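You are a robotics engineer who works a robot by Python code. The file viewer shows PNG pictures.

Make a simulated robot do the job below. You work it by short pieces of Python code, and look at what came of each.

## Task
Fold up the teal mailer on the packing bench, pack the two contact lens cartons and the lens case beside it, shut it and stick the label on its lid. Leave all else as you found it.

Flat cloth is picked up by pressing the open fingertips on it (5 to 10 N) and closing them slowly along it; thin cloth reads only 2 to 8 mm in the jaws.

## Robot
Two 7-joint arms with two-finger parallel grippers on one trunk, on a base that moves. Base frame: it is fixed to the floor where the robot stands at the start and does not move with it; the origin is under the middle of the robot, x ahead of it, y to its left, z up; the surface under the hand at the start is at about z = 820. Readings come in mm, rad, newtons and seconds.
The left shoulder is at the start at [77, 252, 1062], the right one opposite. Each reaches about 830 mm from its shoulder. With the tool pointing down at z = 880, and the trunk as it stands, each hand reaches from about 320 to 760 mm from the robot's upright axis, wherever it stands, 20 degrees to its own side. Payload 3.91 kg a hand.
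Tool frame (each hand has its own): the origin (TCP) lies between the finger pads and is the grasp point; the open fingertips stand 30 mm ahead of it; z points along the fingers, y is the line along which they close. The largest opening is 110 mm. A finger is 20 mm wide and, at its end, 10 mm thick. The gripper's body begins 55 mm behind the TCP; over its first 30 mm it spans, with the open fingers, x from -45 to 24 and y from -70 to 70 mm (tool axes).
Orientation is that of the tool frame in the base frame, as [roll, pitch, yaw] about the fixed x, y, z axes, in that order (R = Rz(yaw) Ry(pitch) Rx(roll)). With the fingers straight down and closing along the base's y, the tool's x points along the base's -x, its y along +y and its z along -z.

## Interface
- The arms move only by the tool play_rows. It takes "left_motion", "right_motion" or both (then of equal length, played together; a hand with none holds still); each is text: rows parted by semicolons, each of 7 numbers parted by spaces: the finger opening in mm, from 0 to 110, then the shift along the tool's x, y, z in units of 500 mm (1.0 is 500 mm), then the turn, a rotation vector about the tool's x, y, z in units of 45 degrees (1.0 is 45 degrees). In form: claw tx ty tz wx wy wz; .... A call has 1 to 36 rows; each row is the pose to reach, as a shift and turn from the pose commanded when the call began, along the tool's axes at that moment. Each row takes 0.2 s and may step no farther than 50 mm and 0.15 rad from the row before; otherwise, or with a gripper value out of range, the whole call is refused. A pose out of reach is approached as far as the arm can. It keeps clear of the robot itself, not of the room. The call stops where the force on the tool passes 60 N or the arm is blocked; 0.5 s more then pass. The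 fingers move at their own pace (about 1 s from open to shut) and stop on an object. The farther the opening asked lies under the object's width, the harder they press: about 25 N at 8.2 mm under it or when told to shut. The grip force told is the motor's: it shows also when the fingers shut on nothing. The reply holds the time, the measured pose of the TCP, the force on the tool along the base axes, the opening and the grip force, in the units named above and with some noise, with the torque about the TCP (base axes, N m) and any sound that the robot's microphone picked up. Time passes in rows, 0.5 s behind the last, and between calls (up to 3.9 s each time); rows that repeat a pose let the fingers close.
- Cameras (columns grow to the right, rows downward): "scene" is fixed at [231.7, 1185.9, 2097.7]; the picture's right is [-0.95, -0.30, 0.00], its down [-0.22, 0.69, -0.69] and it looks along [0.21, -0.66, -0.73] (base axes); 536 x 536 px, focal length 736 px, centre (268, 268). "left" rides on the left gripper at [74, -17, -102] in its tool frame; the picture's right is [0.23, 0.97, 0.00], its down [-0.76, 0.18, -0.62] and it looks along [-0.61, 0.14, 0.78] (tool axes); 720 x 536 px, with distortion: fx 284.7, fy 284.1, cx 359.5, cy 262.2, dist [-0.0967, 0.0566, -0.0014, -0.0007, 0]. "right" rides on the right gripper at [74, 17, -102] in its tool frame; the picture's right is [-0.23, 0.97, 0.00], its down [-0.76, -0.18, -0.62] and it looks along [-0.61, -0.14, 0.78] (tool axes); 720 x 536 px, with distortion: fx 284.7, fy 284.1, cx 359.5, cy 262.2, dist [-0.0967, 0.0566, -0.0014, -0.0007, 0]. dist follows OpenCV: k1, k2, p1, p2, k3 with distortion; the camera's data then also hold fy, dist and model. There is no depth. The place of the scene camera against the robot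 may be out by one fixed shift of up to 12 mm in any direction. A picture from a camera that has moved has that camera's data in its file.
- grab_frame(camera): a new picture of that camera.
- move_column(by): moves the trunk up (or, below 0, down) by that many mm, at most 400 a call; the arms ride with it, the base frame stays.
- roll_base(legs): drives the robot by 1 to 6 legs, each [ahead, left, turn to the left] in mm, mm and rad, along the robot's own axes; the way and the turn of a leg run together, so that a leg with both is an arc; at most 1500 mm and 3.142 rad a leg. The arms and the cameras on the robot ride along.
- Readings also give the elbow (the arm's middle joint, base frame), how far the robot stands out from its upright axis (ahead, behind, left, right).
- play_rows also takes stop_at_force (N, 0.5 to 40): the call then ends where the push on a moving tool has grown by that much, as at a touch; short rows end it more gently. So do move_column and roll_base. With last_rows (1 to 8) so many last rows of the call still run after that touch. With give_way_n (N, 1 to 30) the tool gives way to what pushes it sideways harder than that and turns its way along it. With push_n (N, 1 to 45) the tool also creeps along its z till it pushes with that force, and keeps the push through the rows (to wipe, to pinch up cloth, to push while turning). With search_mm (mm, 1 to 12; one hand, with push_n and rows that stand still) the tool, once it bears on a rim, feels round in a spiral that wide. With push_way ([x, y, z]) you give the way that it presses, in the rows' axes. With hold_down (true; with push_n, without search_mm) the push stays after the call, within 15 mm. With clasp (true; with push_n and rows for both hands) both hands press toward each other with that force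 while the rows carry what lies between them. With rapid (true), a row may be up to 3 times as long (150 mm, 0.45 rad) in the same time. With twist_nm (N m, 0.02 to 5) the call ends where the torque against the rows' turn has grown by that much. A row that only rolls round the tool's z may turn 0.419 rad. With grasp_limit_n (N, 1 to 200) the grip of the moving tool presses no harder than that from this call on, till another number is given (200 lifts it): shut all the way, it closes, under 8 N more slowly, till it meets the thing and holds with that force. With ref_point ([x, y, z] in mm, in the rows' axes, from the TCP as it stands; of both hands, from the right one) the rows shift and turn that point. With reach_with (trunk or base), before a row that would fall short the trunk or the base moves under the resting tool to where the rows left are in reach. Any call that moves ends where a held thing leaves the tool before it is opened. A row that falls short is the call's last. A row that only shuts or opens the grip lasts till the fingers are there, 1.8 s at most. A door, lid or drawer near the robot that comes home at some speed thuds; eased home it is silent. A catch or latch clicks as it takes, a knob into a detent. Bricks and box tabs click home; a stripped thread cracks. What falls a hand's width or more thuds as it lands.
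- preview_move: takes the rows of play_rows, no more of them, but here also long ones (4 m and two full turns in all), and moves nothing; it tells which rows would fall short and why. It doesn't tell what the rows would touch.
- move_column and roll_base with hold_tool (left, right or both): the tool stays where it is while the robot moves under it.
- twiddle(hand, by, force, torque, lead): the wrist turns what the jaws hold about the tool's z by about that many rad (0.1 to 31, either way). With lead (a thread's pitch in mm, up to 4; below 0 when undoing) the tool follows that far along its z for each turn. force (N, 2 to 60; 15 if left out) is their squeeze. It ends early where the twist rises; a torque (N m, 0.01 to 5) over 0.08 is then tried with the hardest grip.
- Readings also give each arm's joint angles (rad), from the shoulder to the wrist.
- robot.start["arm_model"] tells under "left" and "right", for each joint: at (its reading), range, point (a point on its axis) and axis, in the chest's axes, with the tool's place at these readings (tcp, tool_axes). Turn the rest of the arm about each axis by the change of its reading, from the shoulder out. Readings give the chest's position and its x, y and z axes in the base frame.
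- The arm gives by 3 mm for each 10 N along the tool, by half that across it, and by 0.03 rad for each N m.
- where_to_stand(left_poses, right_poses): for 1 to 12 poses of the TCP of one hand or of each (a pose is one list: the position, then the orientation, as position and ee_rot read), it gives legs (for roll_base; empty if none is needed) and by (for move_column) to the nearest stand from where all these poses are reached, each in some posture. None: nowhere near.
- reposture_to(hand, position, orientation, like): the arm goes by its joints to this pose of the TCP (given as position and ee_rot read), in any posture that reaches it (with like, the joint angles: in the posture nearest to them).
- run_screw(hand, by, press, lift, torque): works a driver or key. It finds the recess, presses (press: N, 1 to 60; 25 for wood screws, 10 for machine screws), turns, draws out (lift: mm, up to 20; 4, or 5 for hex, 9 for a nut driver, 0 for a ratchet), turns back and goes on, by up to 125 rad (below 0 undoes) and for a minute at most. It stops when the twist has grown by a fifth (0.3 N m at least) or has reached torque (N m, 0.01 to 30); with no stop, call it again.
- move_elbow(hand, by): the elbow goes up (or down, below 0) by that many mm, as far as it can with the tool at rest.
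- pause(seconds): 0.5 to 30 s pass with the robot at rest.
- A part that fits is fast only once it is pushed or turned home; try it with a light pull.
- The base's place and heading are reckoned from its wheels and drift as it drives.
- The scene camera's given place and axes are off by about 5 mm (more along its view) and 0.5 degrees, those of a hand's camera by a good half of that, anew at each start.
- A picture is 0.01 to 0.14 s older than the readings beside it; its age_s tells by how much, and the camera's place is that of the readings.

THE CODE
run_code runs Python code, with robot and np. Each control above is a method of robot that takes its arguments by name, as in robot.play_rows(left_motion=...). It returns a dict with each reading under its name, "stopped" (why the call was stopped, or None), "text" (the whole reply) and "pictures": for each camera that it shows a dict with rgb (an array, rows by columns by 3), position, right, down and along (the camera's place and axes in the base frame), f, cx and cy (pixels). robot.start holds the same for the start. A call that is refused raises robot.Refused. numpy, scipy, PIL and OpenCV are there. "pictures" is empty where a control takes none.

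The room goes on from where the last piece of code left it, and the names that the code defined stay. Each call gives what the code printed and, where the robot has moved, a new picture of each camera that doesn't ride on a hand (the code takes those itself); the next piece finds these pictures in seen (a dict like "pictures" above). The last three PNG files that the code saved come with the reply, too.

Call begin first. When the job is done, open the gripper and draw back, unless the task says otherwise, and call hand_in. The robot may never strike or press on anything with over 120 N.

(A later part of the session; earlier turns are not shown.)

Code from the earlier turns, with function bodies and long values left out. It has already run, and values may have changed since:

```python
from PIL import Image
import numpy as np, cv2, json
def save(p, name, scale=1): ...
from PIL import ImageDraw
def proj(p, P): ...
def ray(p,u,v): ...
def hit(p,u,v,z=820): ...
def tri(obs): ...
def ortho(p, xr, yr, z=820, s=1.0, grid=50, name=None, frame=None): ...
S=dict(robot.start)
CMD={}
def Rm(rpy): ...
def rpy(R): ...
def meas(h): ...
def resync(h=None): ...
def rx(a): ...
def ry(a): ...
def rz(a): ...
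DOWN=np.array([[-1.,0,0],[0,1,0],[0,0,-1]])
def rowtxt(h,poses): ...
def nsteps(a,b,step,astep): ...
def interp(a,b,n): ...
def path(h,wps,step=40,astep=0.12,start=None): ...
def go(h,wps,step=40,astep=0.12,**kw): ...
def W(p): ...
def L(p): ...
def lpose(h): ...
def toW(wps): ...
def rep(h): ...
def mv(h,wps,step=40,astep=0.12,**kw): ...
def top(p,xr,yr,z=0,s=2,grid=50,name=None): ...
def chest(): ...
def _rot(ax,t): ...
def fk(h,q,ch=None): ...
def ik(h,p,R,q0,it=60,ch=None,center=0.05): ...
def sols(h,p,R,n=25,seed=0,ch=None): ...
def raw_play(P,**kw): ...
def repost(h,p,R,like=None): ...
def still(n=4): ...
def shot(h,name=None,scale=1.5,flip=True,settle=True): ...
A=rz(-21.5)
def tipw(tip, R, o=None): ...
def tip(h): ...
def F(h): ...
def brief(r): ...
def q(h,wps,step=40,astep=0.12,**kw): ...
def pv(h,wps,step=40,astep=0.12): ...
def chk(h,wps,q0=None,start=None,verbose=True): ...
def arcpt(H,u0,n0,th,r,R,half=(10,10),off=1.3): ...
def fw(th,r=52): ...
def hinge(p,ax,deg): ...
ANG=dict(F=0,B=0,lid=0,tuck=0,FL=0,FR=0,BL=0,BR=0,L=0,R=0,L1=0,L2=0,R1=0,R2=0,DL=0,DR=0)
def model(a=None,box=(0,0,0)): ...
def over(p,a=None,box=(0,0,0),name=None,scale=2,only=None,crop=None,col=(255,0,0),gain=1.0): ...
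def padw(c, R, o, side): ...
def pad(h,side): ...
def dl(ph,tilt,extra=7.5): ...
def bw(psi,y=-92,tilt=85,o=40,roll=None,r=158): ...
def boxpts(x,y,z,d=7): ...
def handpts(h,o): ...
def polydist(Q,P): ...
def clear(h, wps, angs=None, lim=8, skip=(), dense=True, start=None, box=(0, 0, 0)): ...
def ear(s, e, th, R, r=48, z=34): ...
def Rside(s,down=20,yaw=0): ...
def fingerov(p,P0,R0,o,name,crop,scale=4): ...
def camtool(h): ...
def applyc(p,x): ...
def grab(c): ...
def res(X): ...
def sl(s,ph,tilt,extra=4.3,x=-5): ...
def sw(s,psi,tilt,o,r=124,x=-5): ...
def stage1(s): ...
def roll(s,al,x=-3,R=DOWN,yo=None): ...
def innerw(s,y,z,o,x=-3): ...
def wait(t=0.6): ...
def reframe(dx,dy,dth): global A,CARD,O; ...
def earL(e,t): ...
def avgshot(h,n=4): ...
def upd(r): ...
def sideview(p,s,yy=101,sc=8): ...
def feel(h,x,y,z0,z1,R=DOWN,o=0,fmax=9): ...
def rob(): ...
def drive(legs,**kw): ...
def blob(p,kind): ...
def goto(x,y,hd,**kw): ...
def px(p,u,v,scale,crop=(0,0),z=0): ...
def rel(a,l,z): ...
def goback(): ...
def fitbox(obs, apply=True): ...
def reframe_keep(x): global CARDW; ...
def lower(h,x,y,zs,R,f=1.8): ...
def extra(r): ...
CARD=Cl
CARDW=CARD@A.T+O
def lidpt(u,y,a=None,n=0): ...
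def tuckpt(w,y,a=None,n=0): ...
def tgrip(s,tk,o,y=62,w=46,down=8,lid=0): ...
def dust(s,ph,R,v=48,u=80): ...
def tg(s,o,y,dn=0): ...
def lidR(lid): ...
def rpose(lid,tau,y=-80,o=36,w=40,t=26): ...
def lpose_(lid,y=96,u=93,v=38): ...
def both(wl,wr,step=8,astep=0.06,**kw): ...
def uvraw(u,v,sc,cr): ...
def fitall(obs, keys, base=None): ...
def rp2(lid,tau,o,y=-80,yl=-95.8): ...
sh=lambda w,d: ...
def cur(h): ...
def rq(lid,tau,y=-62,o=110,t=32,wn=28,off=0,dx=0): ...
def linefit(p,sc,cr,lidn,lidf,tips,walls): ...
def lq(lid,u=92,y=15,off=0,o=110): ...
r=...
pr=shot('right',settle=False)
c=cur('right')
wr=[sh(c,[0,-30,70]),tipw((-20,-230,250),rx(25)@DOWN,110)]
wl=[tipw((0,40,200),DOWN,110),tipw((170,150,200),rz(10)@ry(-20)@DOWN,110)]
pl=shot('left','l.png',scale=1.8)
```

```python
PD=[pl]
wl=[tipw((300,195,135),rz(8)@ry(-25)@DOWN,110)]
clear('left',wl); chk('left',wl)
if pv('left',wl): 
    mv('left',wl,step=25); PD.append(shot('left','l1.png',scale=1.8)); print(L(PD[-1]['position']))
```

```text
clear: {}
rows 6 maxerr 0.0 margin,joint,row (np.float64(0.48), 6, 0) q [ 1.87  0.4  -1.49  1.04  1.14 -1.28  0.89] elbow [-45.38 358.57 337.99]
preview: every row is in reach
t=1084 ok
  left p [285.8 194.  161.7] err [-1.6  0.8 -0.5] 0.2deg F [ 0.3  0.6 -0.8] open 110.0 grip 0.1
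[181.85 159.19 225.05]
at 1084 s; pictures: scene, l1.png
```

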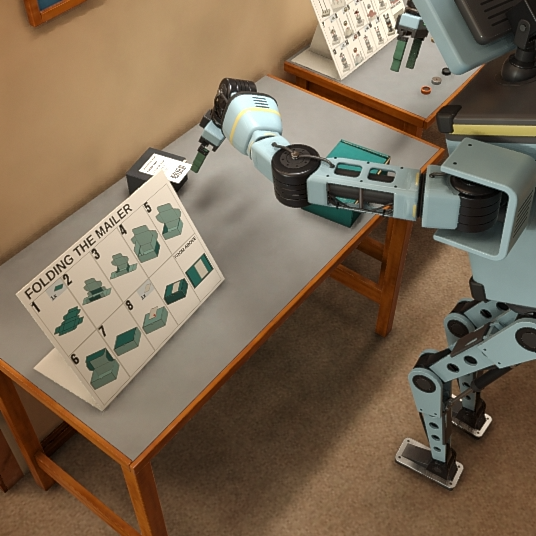

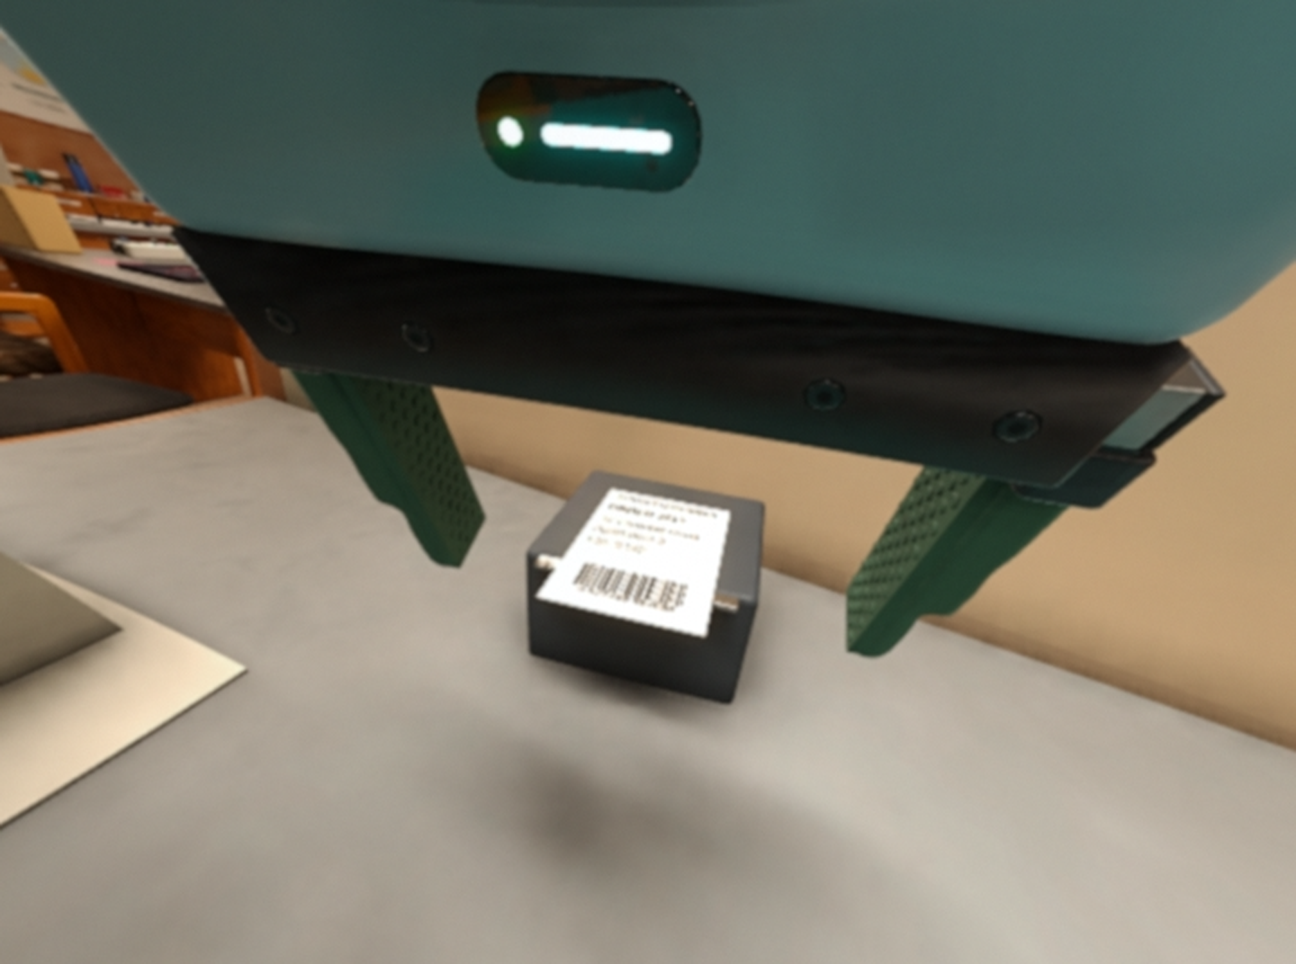

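```python
def Rg(psi,th,s): return rz(psi)@ry(-(90-th))@rz(90*s)@DOWN
for s in (1,-1):
    R=Rg(7,12,s); print('s',s,'x',R[:,0].round(2),'y',R[:,1].round(2))
    wl=[tipw((290,195,170),Rg(7,45,s*0.5),60),tipw((290,205,130),R,40),tipw((290,205,72),R,40),tipw((365,215,72),R,40)]
    clear('left',wl,lim=20); chk('left',wl); pv('left',wl)
    w2=wl+[tipw((340,215,150),R,0),tipw((100,60,160),Rg(0,15,s),0),tipw((-40,-19,95),Rg(0,15,s),0)]
    chk('left',w2); pv('left',w2)
```

```text
s 1 x [ 0.12 -0.99 -0.  ] y [-0.21 -0.03 -0.98]
clear: {}
rows 18 maxerr 0.0 margin,joint,row (np.float64(0.32), 2, 17) q [ 1.01 -0.08 -0.06  1.05 -0.74 -0.42  2.3 ] elbow [-153.38  237.33  113.66]
preview: every row is in reach
rows 37 maxerr 0.0 margin,joint,row (np.float64(0.28), 2, 36) q [ 0.2  -0.12 -0.99  2.05 -1.25 -1.17  2.47] elbow [-417.01  216.67   39.44]
preview: every row is in reach
s -1 x [-0.12  0.99 -0.  ] y [0.21 0.03 0.98]
clear: {}
rows 18 maxerr 0.0 margin,joint,row (np.float64(0.73), 6, 0) q [ 1.44  0.4  -1.43  1.05 -0.35 -0.83  0.19] elbow [-84.37 363.71 213.37]
preview: every row is in reach
rows 37 maxerr 0.0 margin,joint,row (np.float64(0.37), 6, 31) q [ 0.48  0.03 -1.2   2.05 -1.1  -1.49 -0.54] elbow [-325.34  256.93   33.97]
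preview: every row is in reach
at 1084 s; pictures: scene
```

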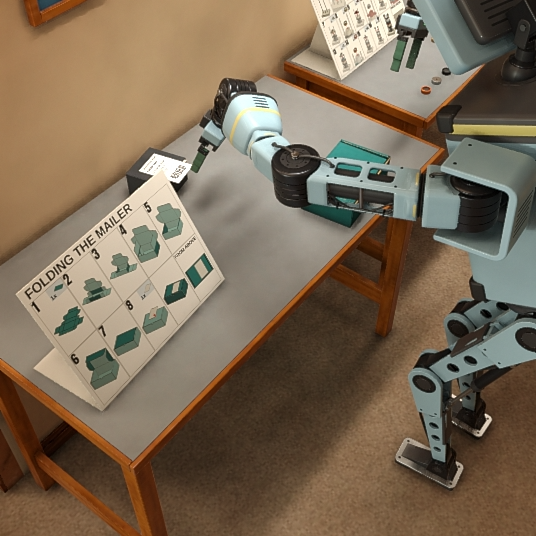

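```python
s=-1; R=Rg(7,12,s)
wl=[tipw((290,195,170),Rg(7,45,s*0.5),60),tipw((290,205,130),R,40)]
mv('left',wl,step=25); PD.append(shot('left','l1.png',scale=1.8)); print(L(PD[-1]['position']),L(np.array(S['left_elbow'])))
mv('left',[tipw((290,205,74),R,40)],step=12); PD.append(shot('left','l2.png',scale=1.8)); print(L(PD[-1]['position']),L(np.array(S['left_elbow'])))
```

```text
t=1088 ok
  left p [260.2 201.6 135.8] err [-0.7  0.2 -0.4] 0.4deg F [0.1 0.4 0. ] open 39.6 grip 0.0
[149.86 259.68 140.95] [-63.01 406.98 333.  ]
t=1090 ok
  left p [258.1 202.1  79.4] err [-2.7  0.7 -0.8] 0.4deg F [ 0.2  0.1 -0.1] open 39.6 grip 0.1
[149.53 260.1   83.64] [-63.08 390.93 301.4 ]
at 1091 s; pictures: scene, l1.png, l2.png
```

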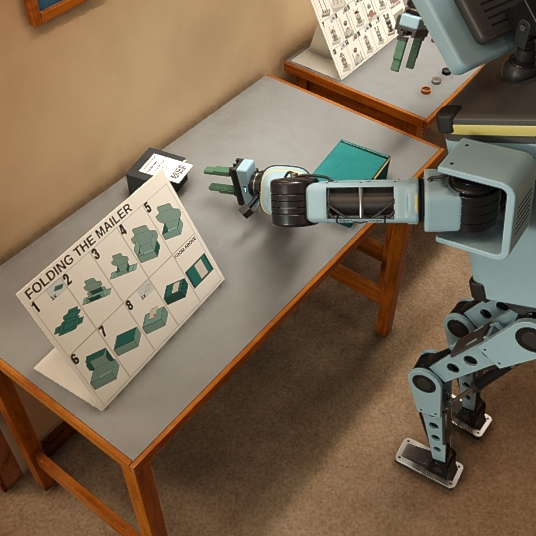

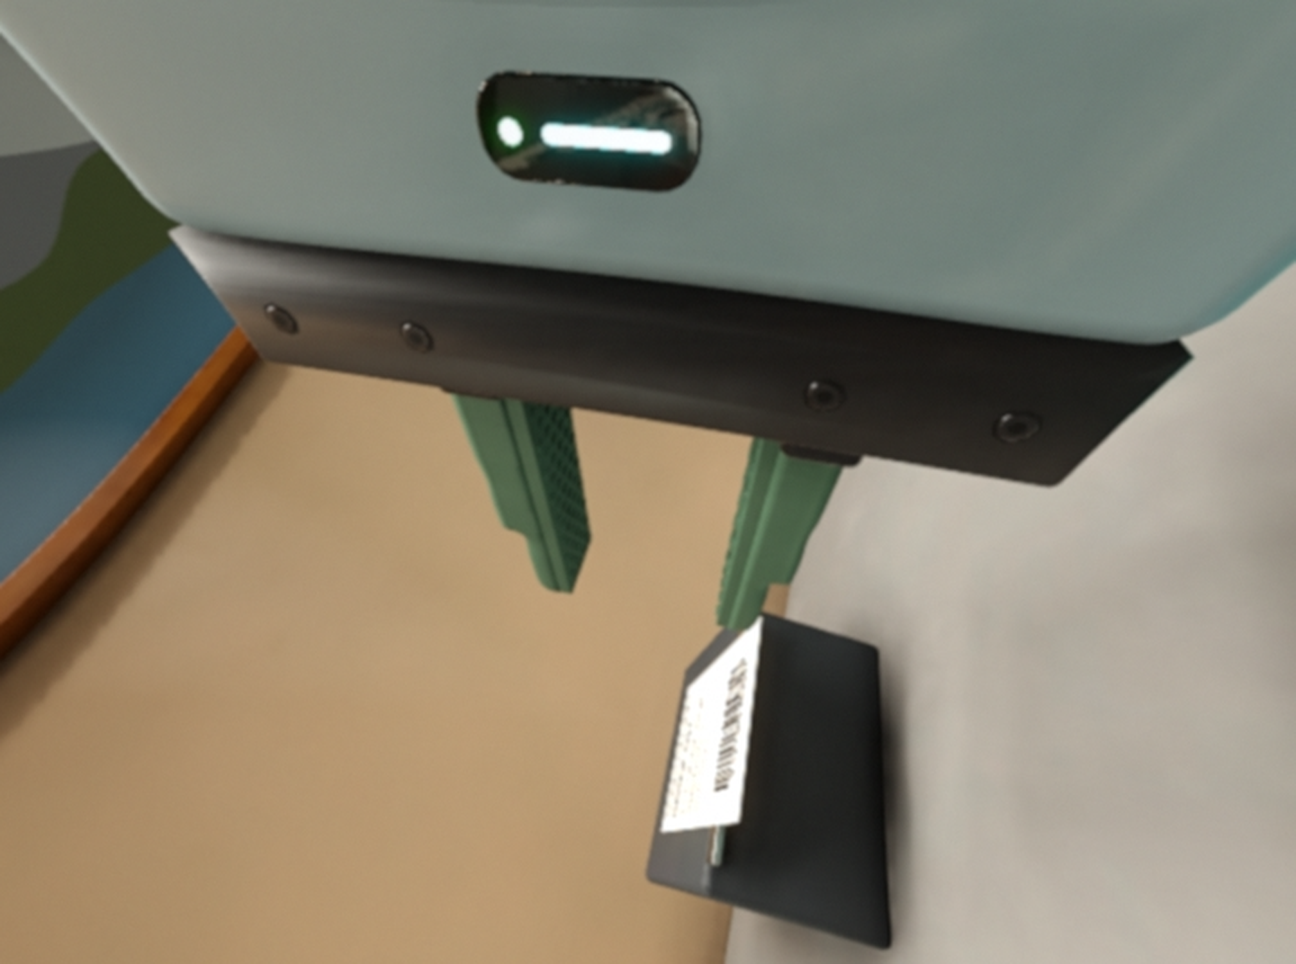

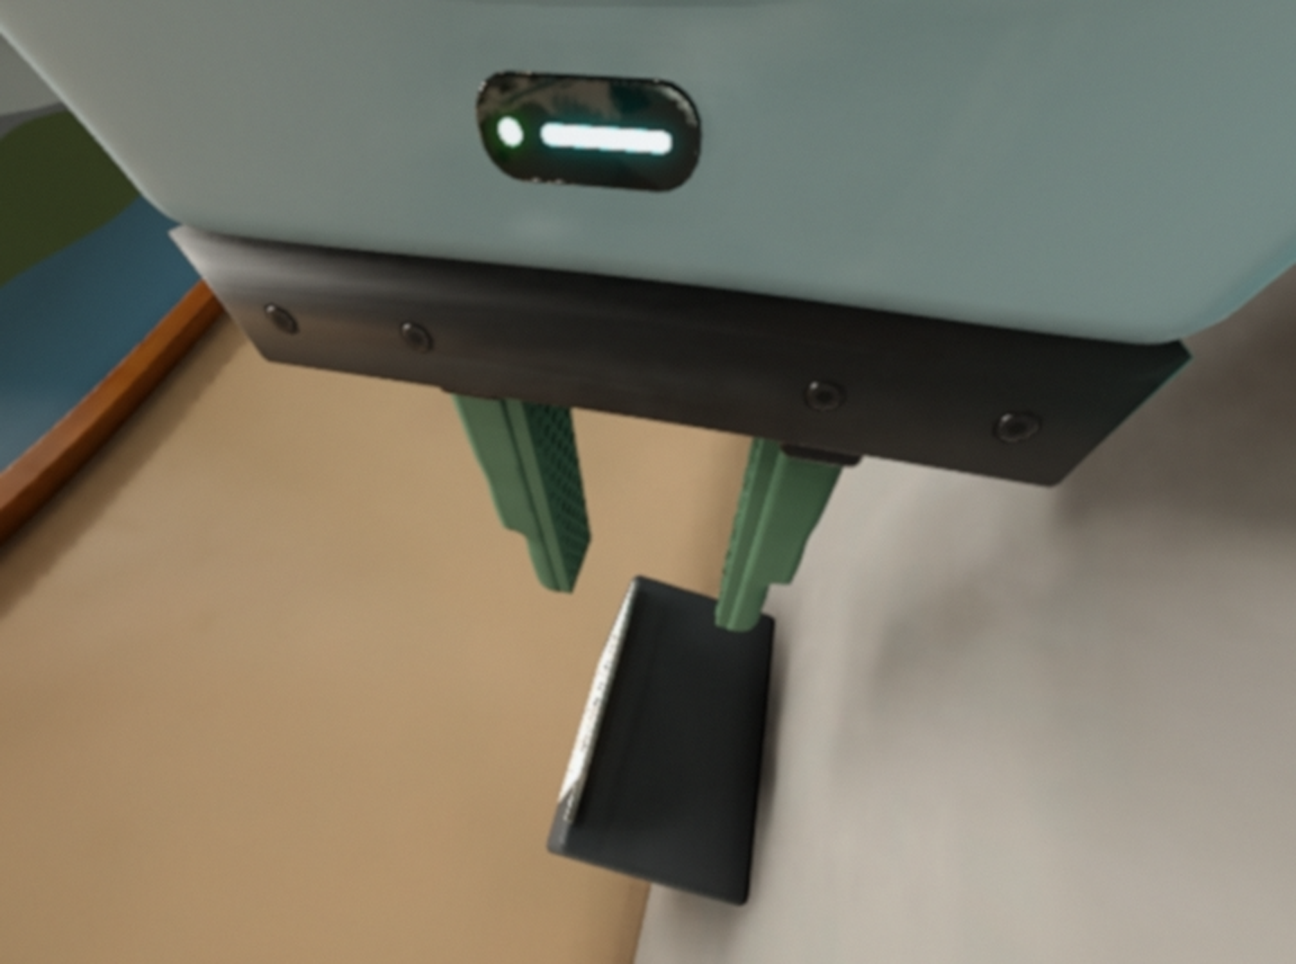

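```python
def T(l,sc=1.8,cr=(0,0)):
    X,res=tri([(p,*uvraw(u,v,sc,cr)) for p,u,v in l]); print(L(X).round(1),[r.tolist() for r in res]); return L(X)
a,b,c_,d=PD
NL=T([(a,591,523),(b,537,598),(c_,738,823)]); NR=T([(a,692,545),(b,705,635),(c_,763,617)])
FR=T([(a,716,467),(b,730,510),(c_,688,688)]); FL=T([(a,634,454),(b,611,488),(c_,662,832)])
D1=T([(a,583,562),(b,530,655),(c_,890,947),(d,747,904)]); D2=T([(a,712,593),(b,733,701),(c_,879,650),(d,775,620)])
D3=T([(a,583,495),(b,528,553),(c_,708,893),(d,563,857)]); D4=T([(a,724,528),(b,754,600),(c_,767,613),(d,638,576)])
B1=T([(b,538,562),(c_,716,862),(d,570,820)])
print('w',np.linalg.norm(NL-NR),np.linalg.norm(FL-FR),'len',np.linalg.norm(NL-FL),np.linalg.norm(NR-FR))
ax=(FL+FR-NL-NR); print('psi',np.degrees(np.arctan2(ax[1],ax[0])),np.degrees(np.arctan2(*(D1-D2)[[0,1]]*[-1,1])))
ims=[]
for p,cr in((b,(270,250,450,400)),(c_,(330,320,510,536)),(d,(280,300,460,520))):
    ims.append(Image.fromarray(np.ascontiguousarray(p['rgb'][::-1,::-1])).crop(cr).resize(((cr[2]-cr[0])*4,(cr[3]-cr[1])*4),Image.LANCZOS))
im=Image.new('RGB',(2160,880)); [im.paste(i,(720*k,0)) for k,i in enumerate(ims)]; im.save('z.png')
```

```text
[344.8 257.6  71.9] [[0.5, 0.3], [0.2, 1.2], [-2.2, 1.6]]
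[355.2 179.8  71.5] [[0.3, 0.2], [-0.2, 0.4], [-0.7, 0.4]]
[472.9 194.   73.1] [[-0.2, -0.6], [0.3, 0.7], [0.2, -0.1]]
[462.  272.   72.5] [[-0.1, 0.2], [0.4, 0.0], [-0.3, 0.2]]
[379.2 283.4  -4.7] [[0.7, -0.7], [-0.2, 2.1], [-0.9, 0.0], [-0.4, 1.9]]
[396.7 163.5  -6.8] [[-0.8, -0.6], [1.6, 0.7], [0.7, -0.2], [-0.3, 0.7]]
[381.1 284.6  67.4] [[0.8, -0.3], [-0.1, 1.8], [-1.1, -1.2], [-1.2, 3.1]]
[393.6 164.1  64.9] [[-0.1, -1.0], [0.9, -2.8], [8.0, 0.8], [-3.8, -0.9]]
[371.8 273.2  69.5] [[0.3, 0.5], [-0.7, -0.4], [-0.2, 0.8]]
w 78.55728083263052 78.71621099222328 len 118.06387314161906 118.59757245700987
psi 6.947117408078888 8.286958776565358
at 1091 s; pictures: none, as the robot has not moved
```

```python
NC=(NL+NR)/2; ax=rz(7)@np.array([1.,0,0]); R=Rg(7,6,-1)
def lg(d,o,z=73,R=R): 
    p=NC+d*ax; return tipw((p[0],p[1],z),R,o)
clear('left',[lg(-45,30),lg(-14,30)],lim=20)
r=mv('left',[lg(-45,30)],step=4,astep=0.03,stop_at_force=8)
r=mv('left',[lg(-14,30)],step=5,stop_at_force=8)
p=shot('left'); PD.append(p); print(tip('left'))
def mark(p,pts,name,crop,scale=4,gain=1.2,lines=()):
    im=over(p,only=['none'],scale=scale,gain=gain); d=ImageDraw.Draw(im)
    f=lambda P:tuple((np.array([719,535])-proj(p,W(P))+0.5)*scale)
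    for P in pts:
        u,v=f(P); d.ellipse([u-4,v-4,u+4,v+4],outline=(255,0,0))
    for Q in lines:
        for i in range(len(Q)):
            d.line([f(P) for P in np.linspace(Q[i],Q[(i+1)%len(Q)],12)],fill=(255,0,0))
    im.crop([c*scale for c in crop]).save(name)
Rm=A.T@CMD['left'][1]
mark(p,[NL,NR,FL,FR,D1,D2,D3,D4,B1,pad('left',1)+10*Rm[:,0],pad('left',-1)+10*Rm[:,0]],'l1.png',(240,220,540,536))
pr=shot('right','r.png')
```

```text
clear: {'body-table': (12.3, 1)}
t=1092 ok
  left p [273.3 211.5  75.5] err [-2.4  2.  -0.6] 0.5deg F [0.  0.6 0.5] open 30.3 grip 0.0
t=1094 ok
  left p [304.5 213.6  75.6] err [-2.   0.3 -0.5] 0.3deg F [-0.1  0.1 -0.1] open 30.3 grip 0.1
[335.25 219.22  73.09]
Traceback (most recent call last):
  File "code151", line 18, in <module>
    mark(p,[NL,NR,FL,FR,D1,D2,D3,D4,B1,pad('left',1)+10*Rm[:,0],pad('left',-1)+10*Rm[:,0]],'l1.png',(240,220,540,536))
                                       ~~~^^^^^^^^^^
  File "code24", line 9, in pad
    p,R=lpose(h); return p+30*R[:,2]+side*S[h+'_opening']/2*R[:,1]
        ~~~~~^^^
  File "code8", line 6, in lpose
    p,R=meas(h); return L(p),A.T@R
        ~~~~^^^
  File "code3", line 7, in meas
    def meas(h): return np.array(S[h+'_position'],float), Rm(S[h+'_ee_rot'])
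                                                          ~~^^^^^^^^^^^^^^^^
TypeError: 'numpy.ndarray' object is not callable
at 1094 s; pictures: scene
```

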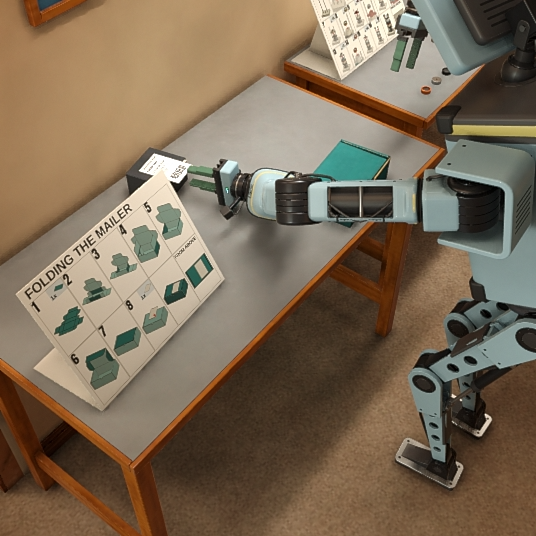

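```python
from scipy.spatial.transform import Rotation as _Rot
def Rm(e): return _Rot.from_euler('xyz',np.asarray(e,float)).as_matrix()
import types,builtins
used={}
def names(co):
    s=set(co.co_names)
    for k in co.co_consts:
        if isinstance(k,types.CodeType): s|=names(k)
    return s
for n,f in list(globals().items()):
    if isinstance(f,types.FunctionType) and f.__globals__ is globals():
        for k in names(f.__code__):
            if k in globals() and not isinstance(globals()[k],(types.FunctionType,types.ModuleType,type)): used.setdefault(k,[]).append(n)
print({k:v[:4] for k,v in used.items()})
print(tip('left'),np.abs(meas('left')[1]-CMD['left'][1]).max())
Rt=A.T@CMD['left'][1]
mark(p,[NL,NR,FL,FR,D1,D2,D3,D4,B1,pad('left',1)+10*Rt[:,0],pad('left',-1)+10*Rt[:,0]],'l1.png',(240,220,540,536))
pr=shot('right','r.png')
```

```text
{'S': ['meas', 'rep', 'F', 'chest'], 'CMD': ['resync', 'rowtxt', 'raw_play', 'path'], 'robot': ['grab', 'raw_play', 'repost', 'still'], 'CORR': ['grab'], 'OPEN': ['raw_play', 'path', 'clear', 'both'], 'A': ['rep', 'F', 'W', 'L'], 'O': ['W', 'L', 'top', 'over'], '_M': ['fk', 'ik', 'sols', 'chk'], 'r_': ['ik', 'res'], 'Hf': ['fw'], 'Rf': ['fw'], 'G': ['model', 'f'], 'ANG': ['model', 'lidpt', 'tuckpt', 'tgrip'], 'CARD': ['reframe', 'clear'], 'CARDW': ['reframe'], 'DOWN': ['dl', 'bw', 'Rside', 'sl'], '_rs': ['handpts'], 'CT': ['res'], 'obs': ['res'], 'ro': ['stage1'], 'R55': ['earL'], 'x': ['fitbox', 'fitall', 'linefit'], 'NC': ['lg'], 'ax': ['lg']}
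[335.25 219.22  73.09] 0.004530659923557334
at 1095 s; pictures: scene, l1.png, r.png
```

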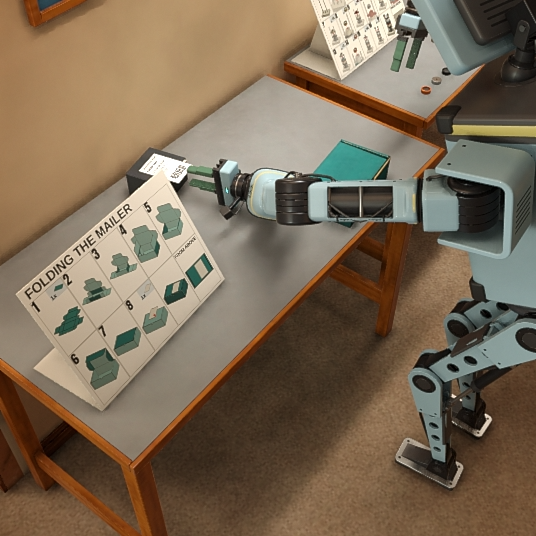

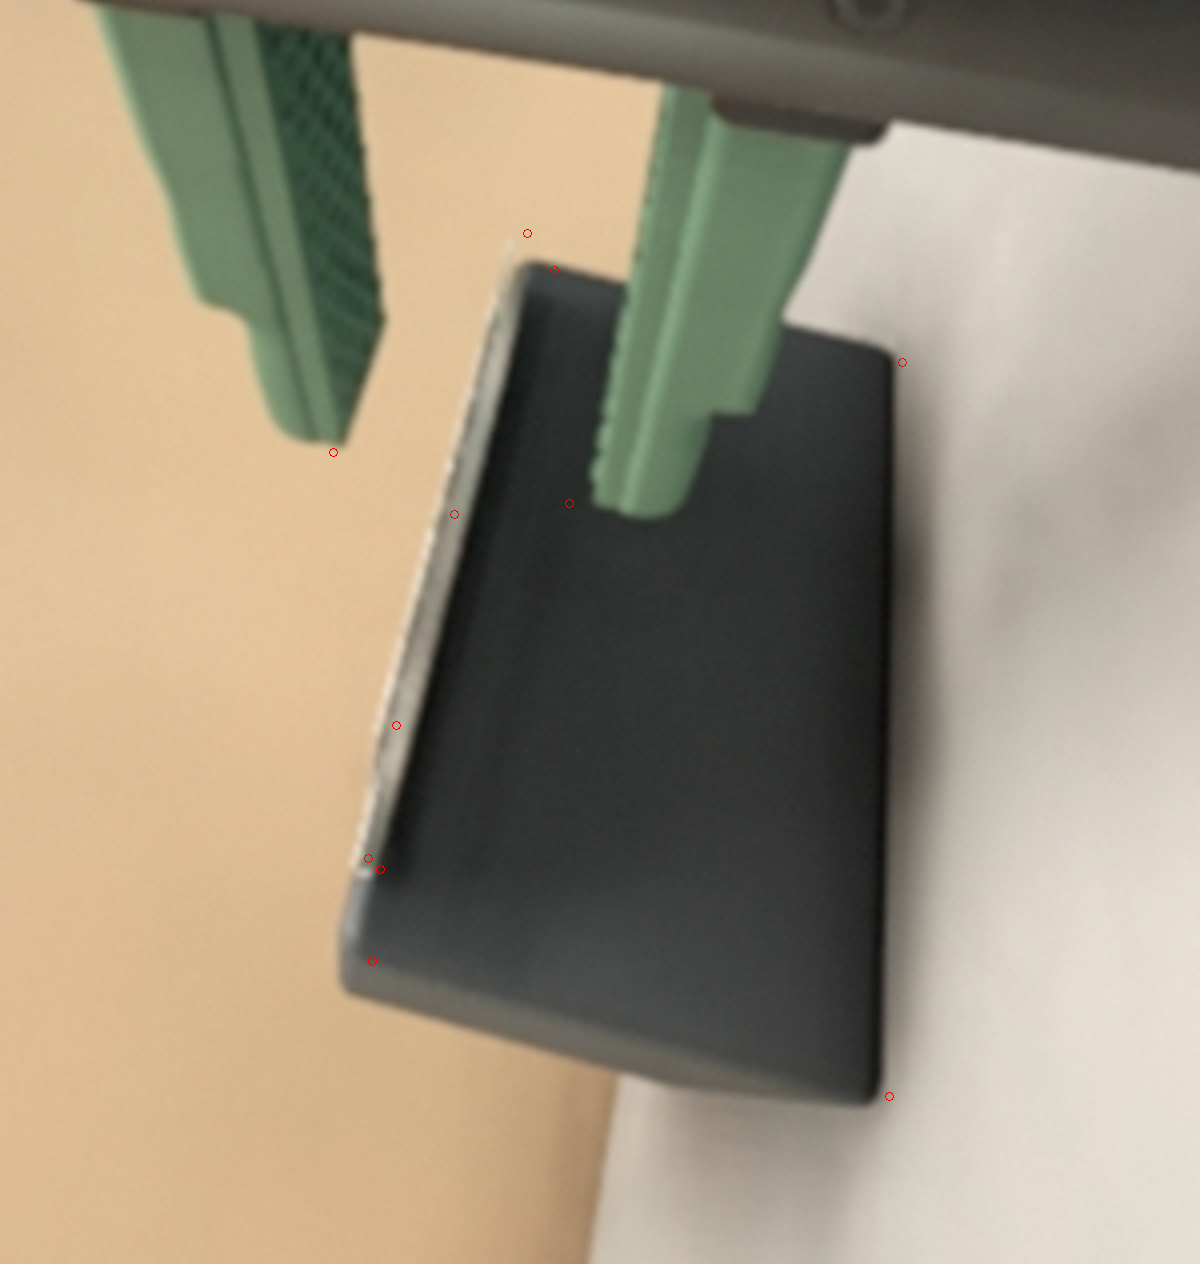

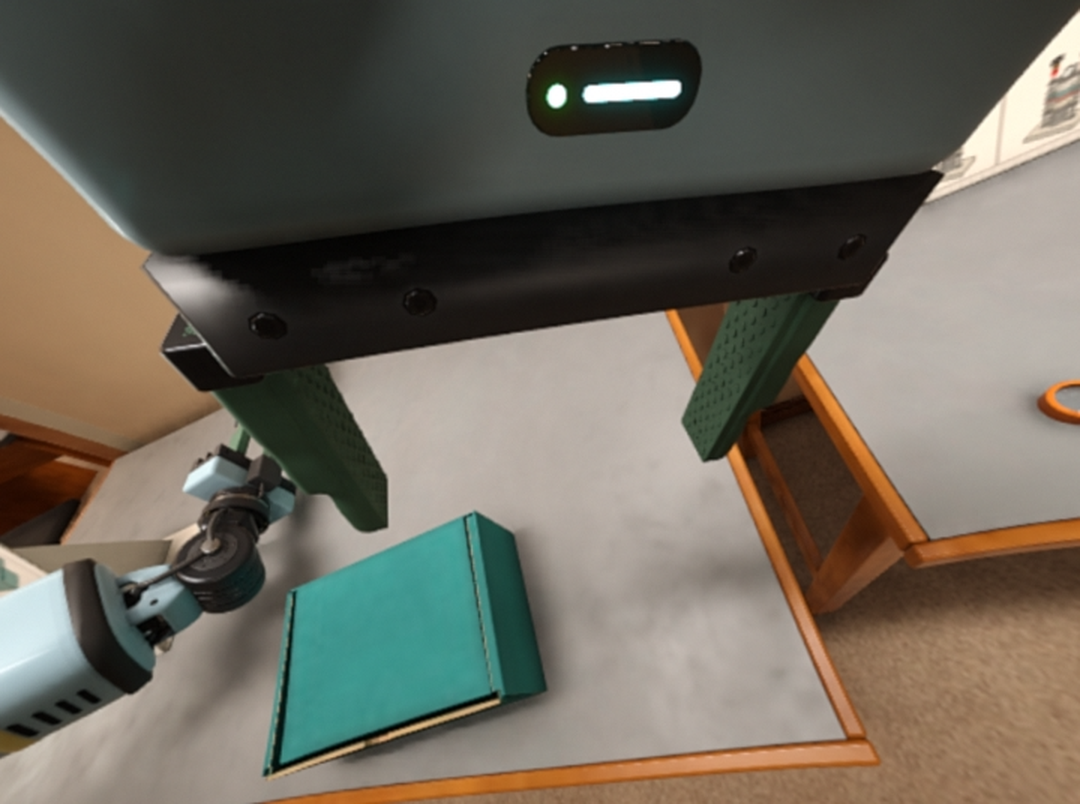

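```python
r=mv('left',[lg(0,24,z=74),lg(17,24,z=74)],step=3,stop_at_force=5)
p=shot('left'); print(tip('left'))
mark(p,[NL,NR,B1],'l1.png',(240,200,540,536))
ps=shot('scene',settle=False); Image.fromarray(ps['rgb']).crop((115,130,275,240)).resize((1280,880),Image.LANCZOS).save('s.png')
```

```text
t=1097 ok
  left p [336.1 218.6  76.1] err [-1.2  1.5 -1. ] 0.3deg F [ 1.  -0.   0.1] open 23.7 grip 0.1
[365.65 222.08  73.06]
at 1098 s; pictures: scene, l1.png, s.png
```

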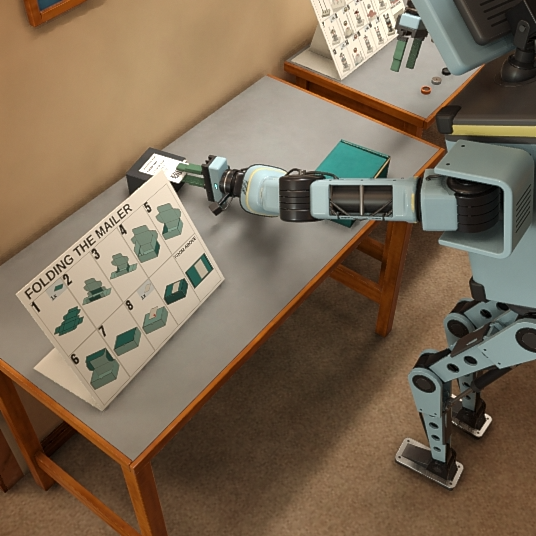

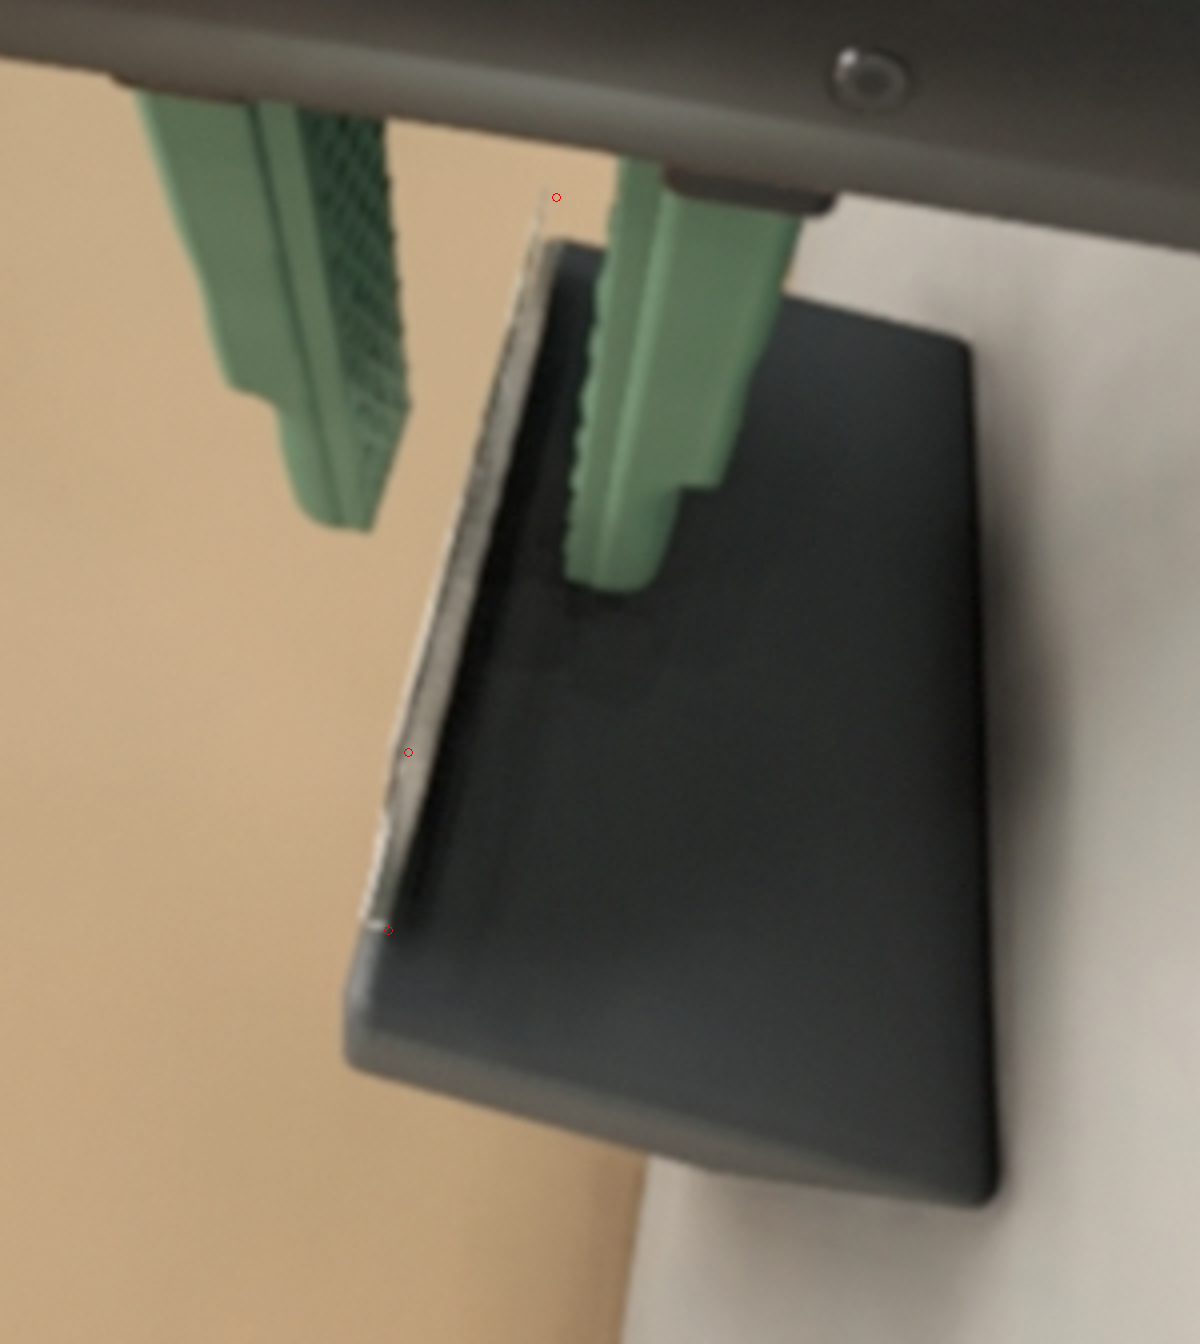

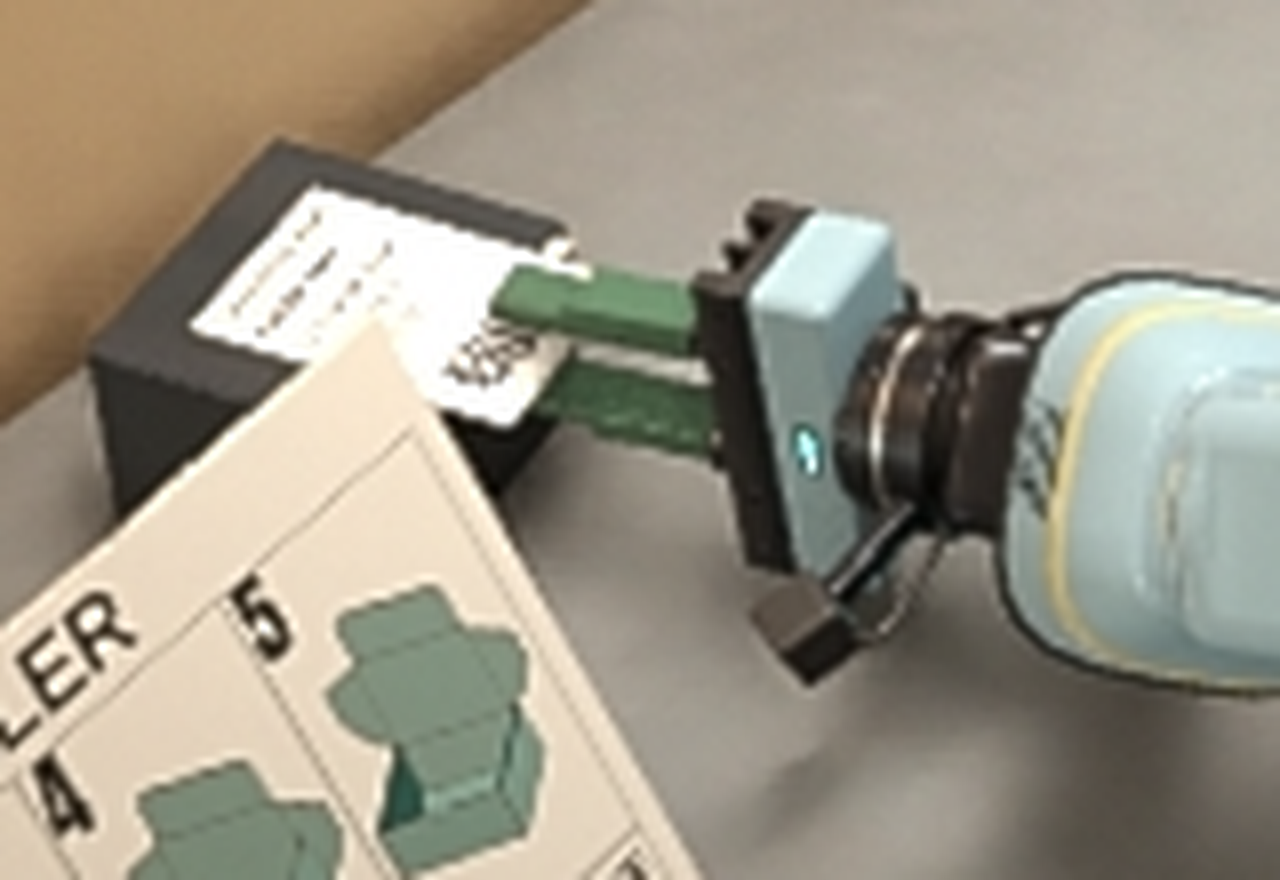

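```python
for o in (14,7,0):
    q('left',[lg(17,o,z=74)],step=3); wait(0.6); print(o,S['left_opening'],S['left_finger_force'],F('left').round(1),tip('left').round(1))
p=shot('left'); mark(p,[],'l1.png',(240,200,540,536),scale=3)
```

```text
14 13.7 0.1 [-0.2  0.   0. ] [365.6 222.2  73.2]
7 7.2 0.1 [0.5 0.7 0.1] [365.7 222.2  73.2]
0 0.2 24.8 [0.5 0.  2.1] [365.4 221.2  76.8]
at 1102 s; pictures: scene, l1.png
```

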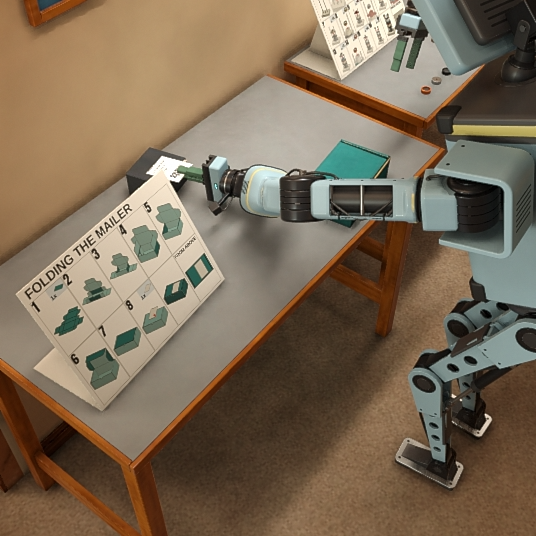

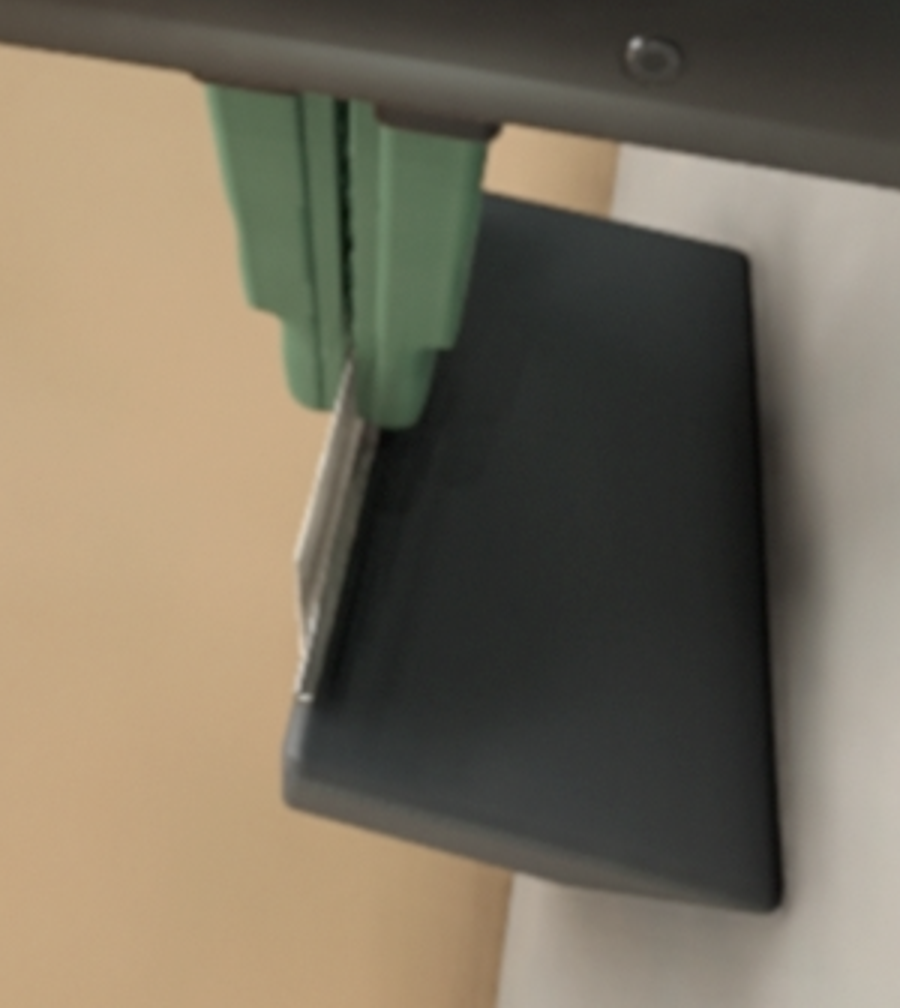

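```python
for d_,z in ((17,79),(15,84),(11,90),(3,98)):
    r=q('left',[lg(d_,0,z=z)],step=2,stop_at_force=6); wait(0.6); print(d_,z,S['left_opening'],S['left_finger_force'],F('left').round(1),tip('left').round(1))
    if r and r['stopped']: print(r['stopped']); break
p=shot('left'); mark(p,[D1,D2,D3,D4],'l1.png',(240,200,540,536),scale=3)
ps=shot('scene',settle=False); Image.fromarray(ps['rgb']).crop((115,130,275,240)).resize((1280,880),Image.LANCZOS).save('s.png')
```

```text
17 79 0.1 24.1 [ 0.8 -0.9  3.9] [365.1 222.3  80.1]
15 84 0.1 23.5 [0.4 0.6 0.6] [362.1 220.5  84.5]
11 90 0.1 23.5 [-0.4  0.5  0.2] [359.4 219.3  90.1]
3 98 0.1 24.1 [-0.1 -0.3  0.1] [350.9 219.8  97.5]
at 1110 s; pictures: scene, l1.png, s.png
```

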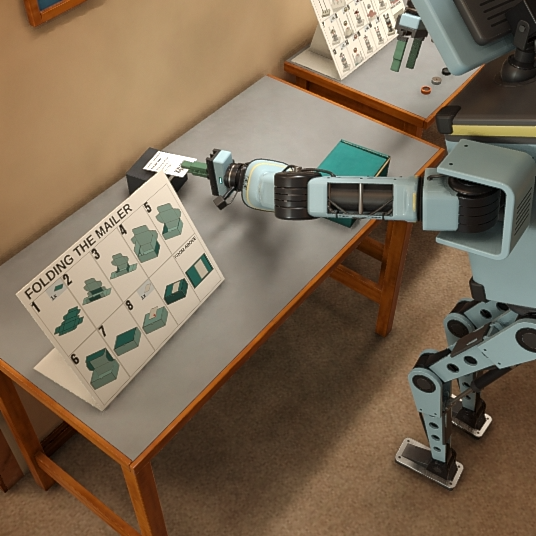

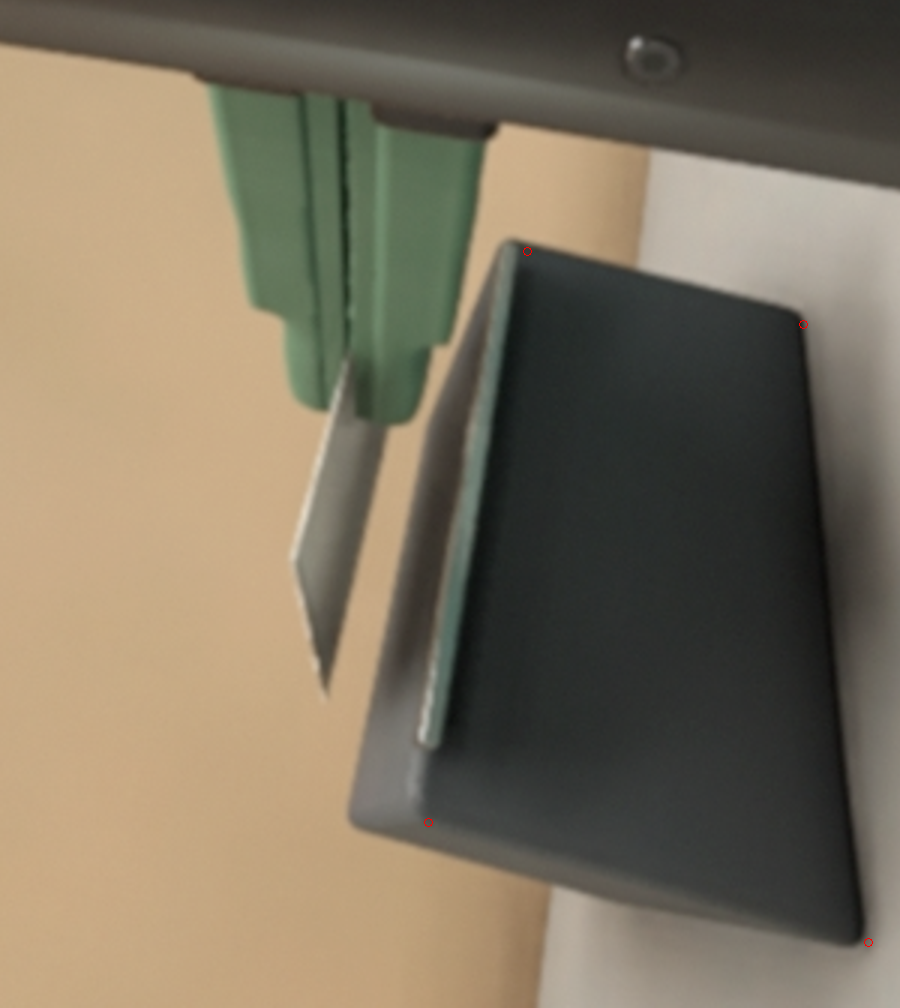

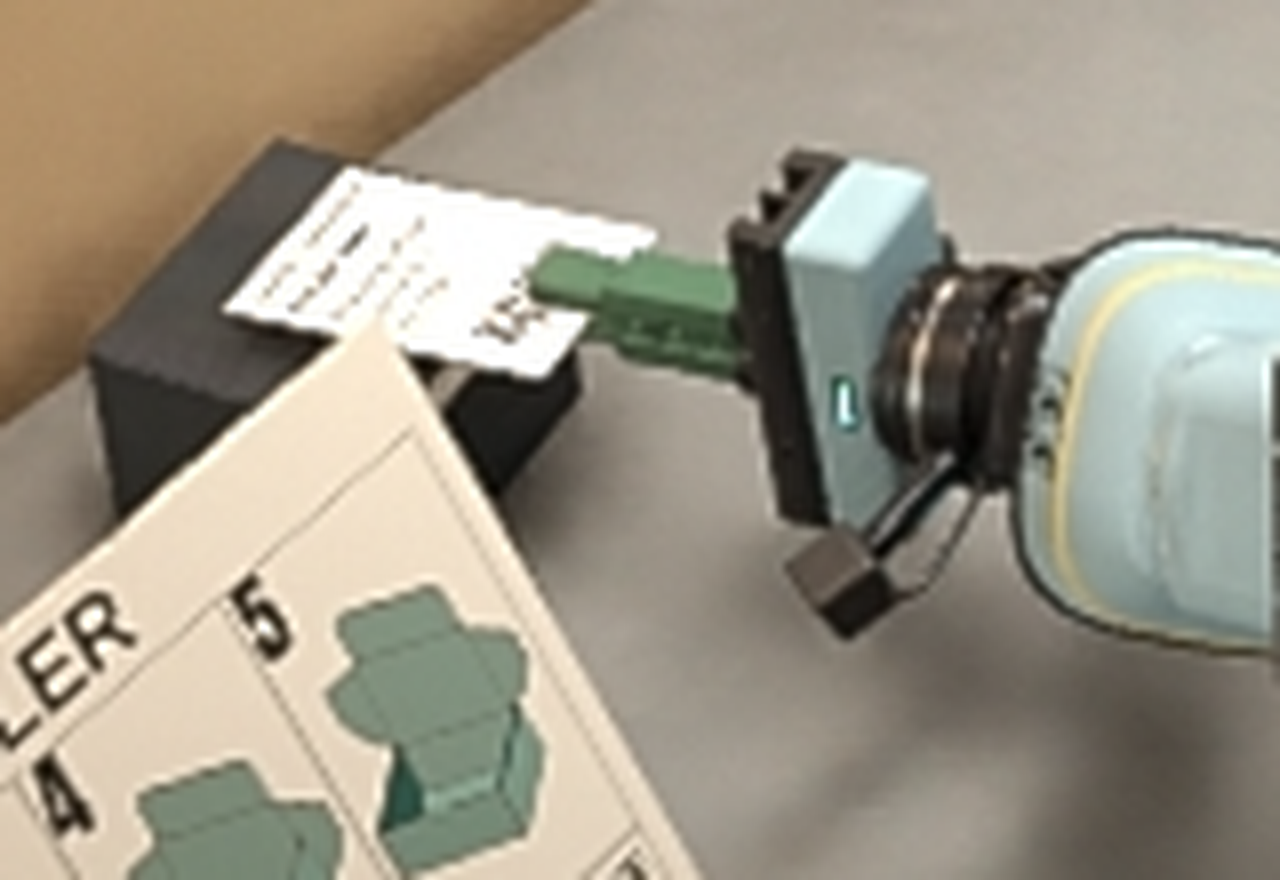

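```python
r=mv('left',[lg(-40,0,z=130),tipw((200,150,170),Rg(3,8,-1),0)],step=15)
cands=[]
def scan(n,v,dep=0):
    if isinstance(v,dict) and 'rgb' in v and 'position' in v:
        cands.append((n,v))
    elif isinstance(v,(list,tuple)) and dep<2 and len(v)<50:
        for i,e in enumerate(v): scan(n+'[%d]'%i,e,dep+1)
    elif isinstance(v,dict) and dep<2 and len(v)<50:
        for i,e in v.items(): scan(n+'[%r]'%(i,),e,dep+1)
for n,v in list(globals().items()): scan(n,v)
tg=CARDW[1]*0.62+CARDW[0]*0.13+CARDW[2]*0.25
out=[]
for n,v in cands:
    dd=tg-v['position']; cs=dd@v['along']/np.linalg.norm(dd)
    if cs>0.6: out.append((round(float(np.linalg.norm(dd))),round(float(cs),2),n))
print(sorted(out)[:15])
import os; print([f for f in os.listdir('.') if f.endswith('.png')])
```

```text
t=1112 ok
  left p [168.  150.7 173.9] err [-2.3  2.3 -0.3] 0.1deg F [0.6 0.4 0. ] open 0.1 grip 23.7
[(223, 0.89, 'pics[0]'), (357, 0.68, 'pc0'), (377, 0.95, "S['pictures']['left']"), (377, 0.95, "st['pictures']['left']"), (420, 0.7, 'PD[0]'), (420, 0.7, 'a'), (420, 0.7, 'pl'), (443, 0.71, 'pa'), (515, 0.61, 'pl3'), (542, 0.78, 'p90'), (564, 0.94, 'pA'), (571, 0.82, 'p90b'), (689, 0.62, 'pr3'), (721, 0.84, 'obs[10][0]'), (721, 0.84, 'obs[11][0]')]
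['l1.png', 'or.png', 'r.png', 'l2.png', 'ol.png', 'a.png', 'v0.png', 'v1.png', 'c.png', 's.png', 'v2.png', 'fl.png', 'l.png', 'z.png', 'card.png', 'fr.png', 'r2.png', 'o.png', 'x.png', 'b.png']
at 1113 s; pictures: scene
```

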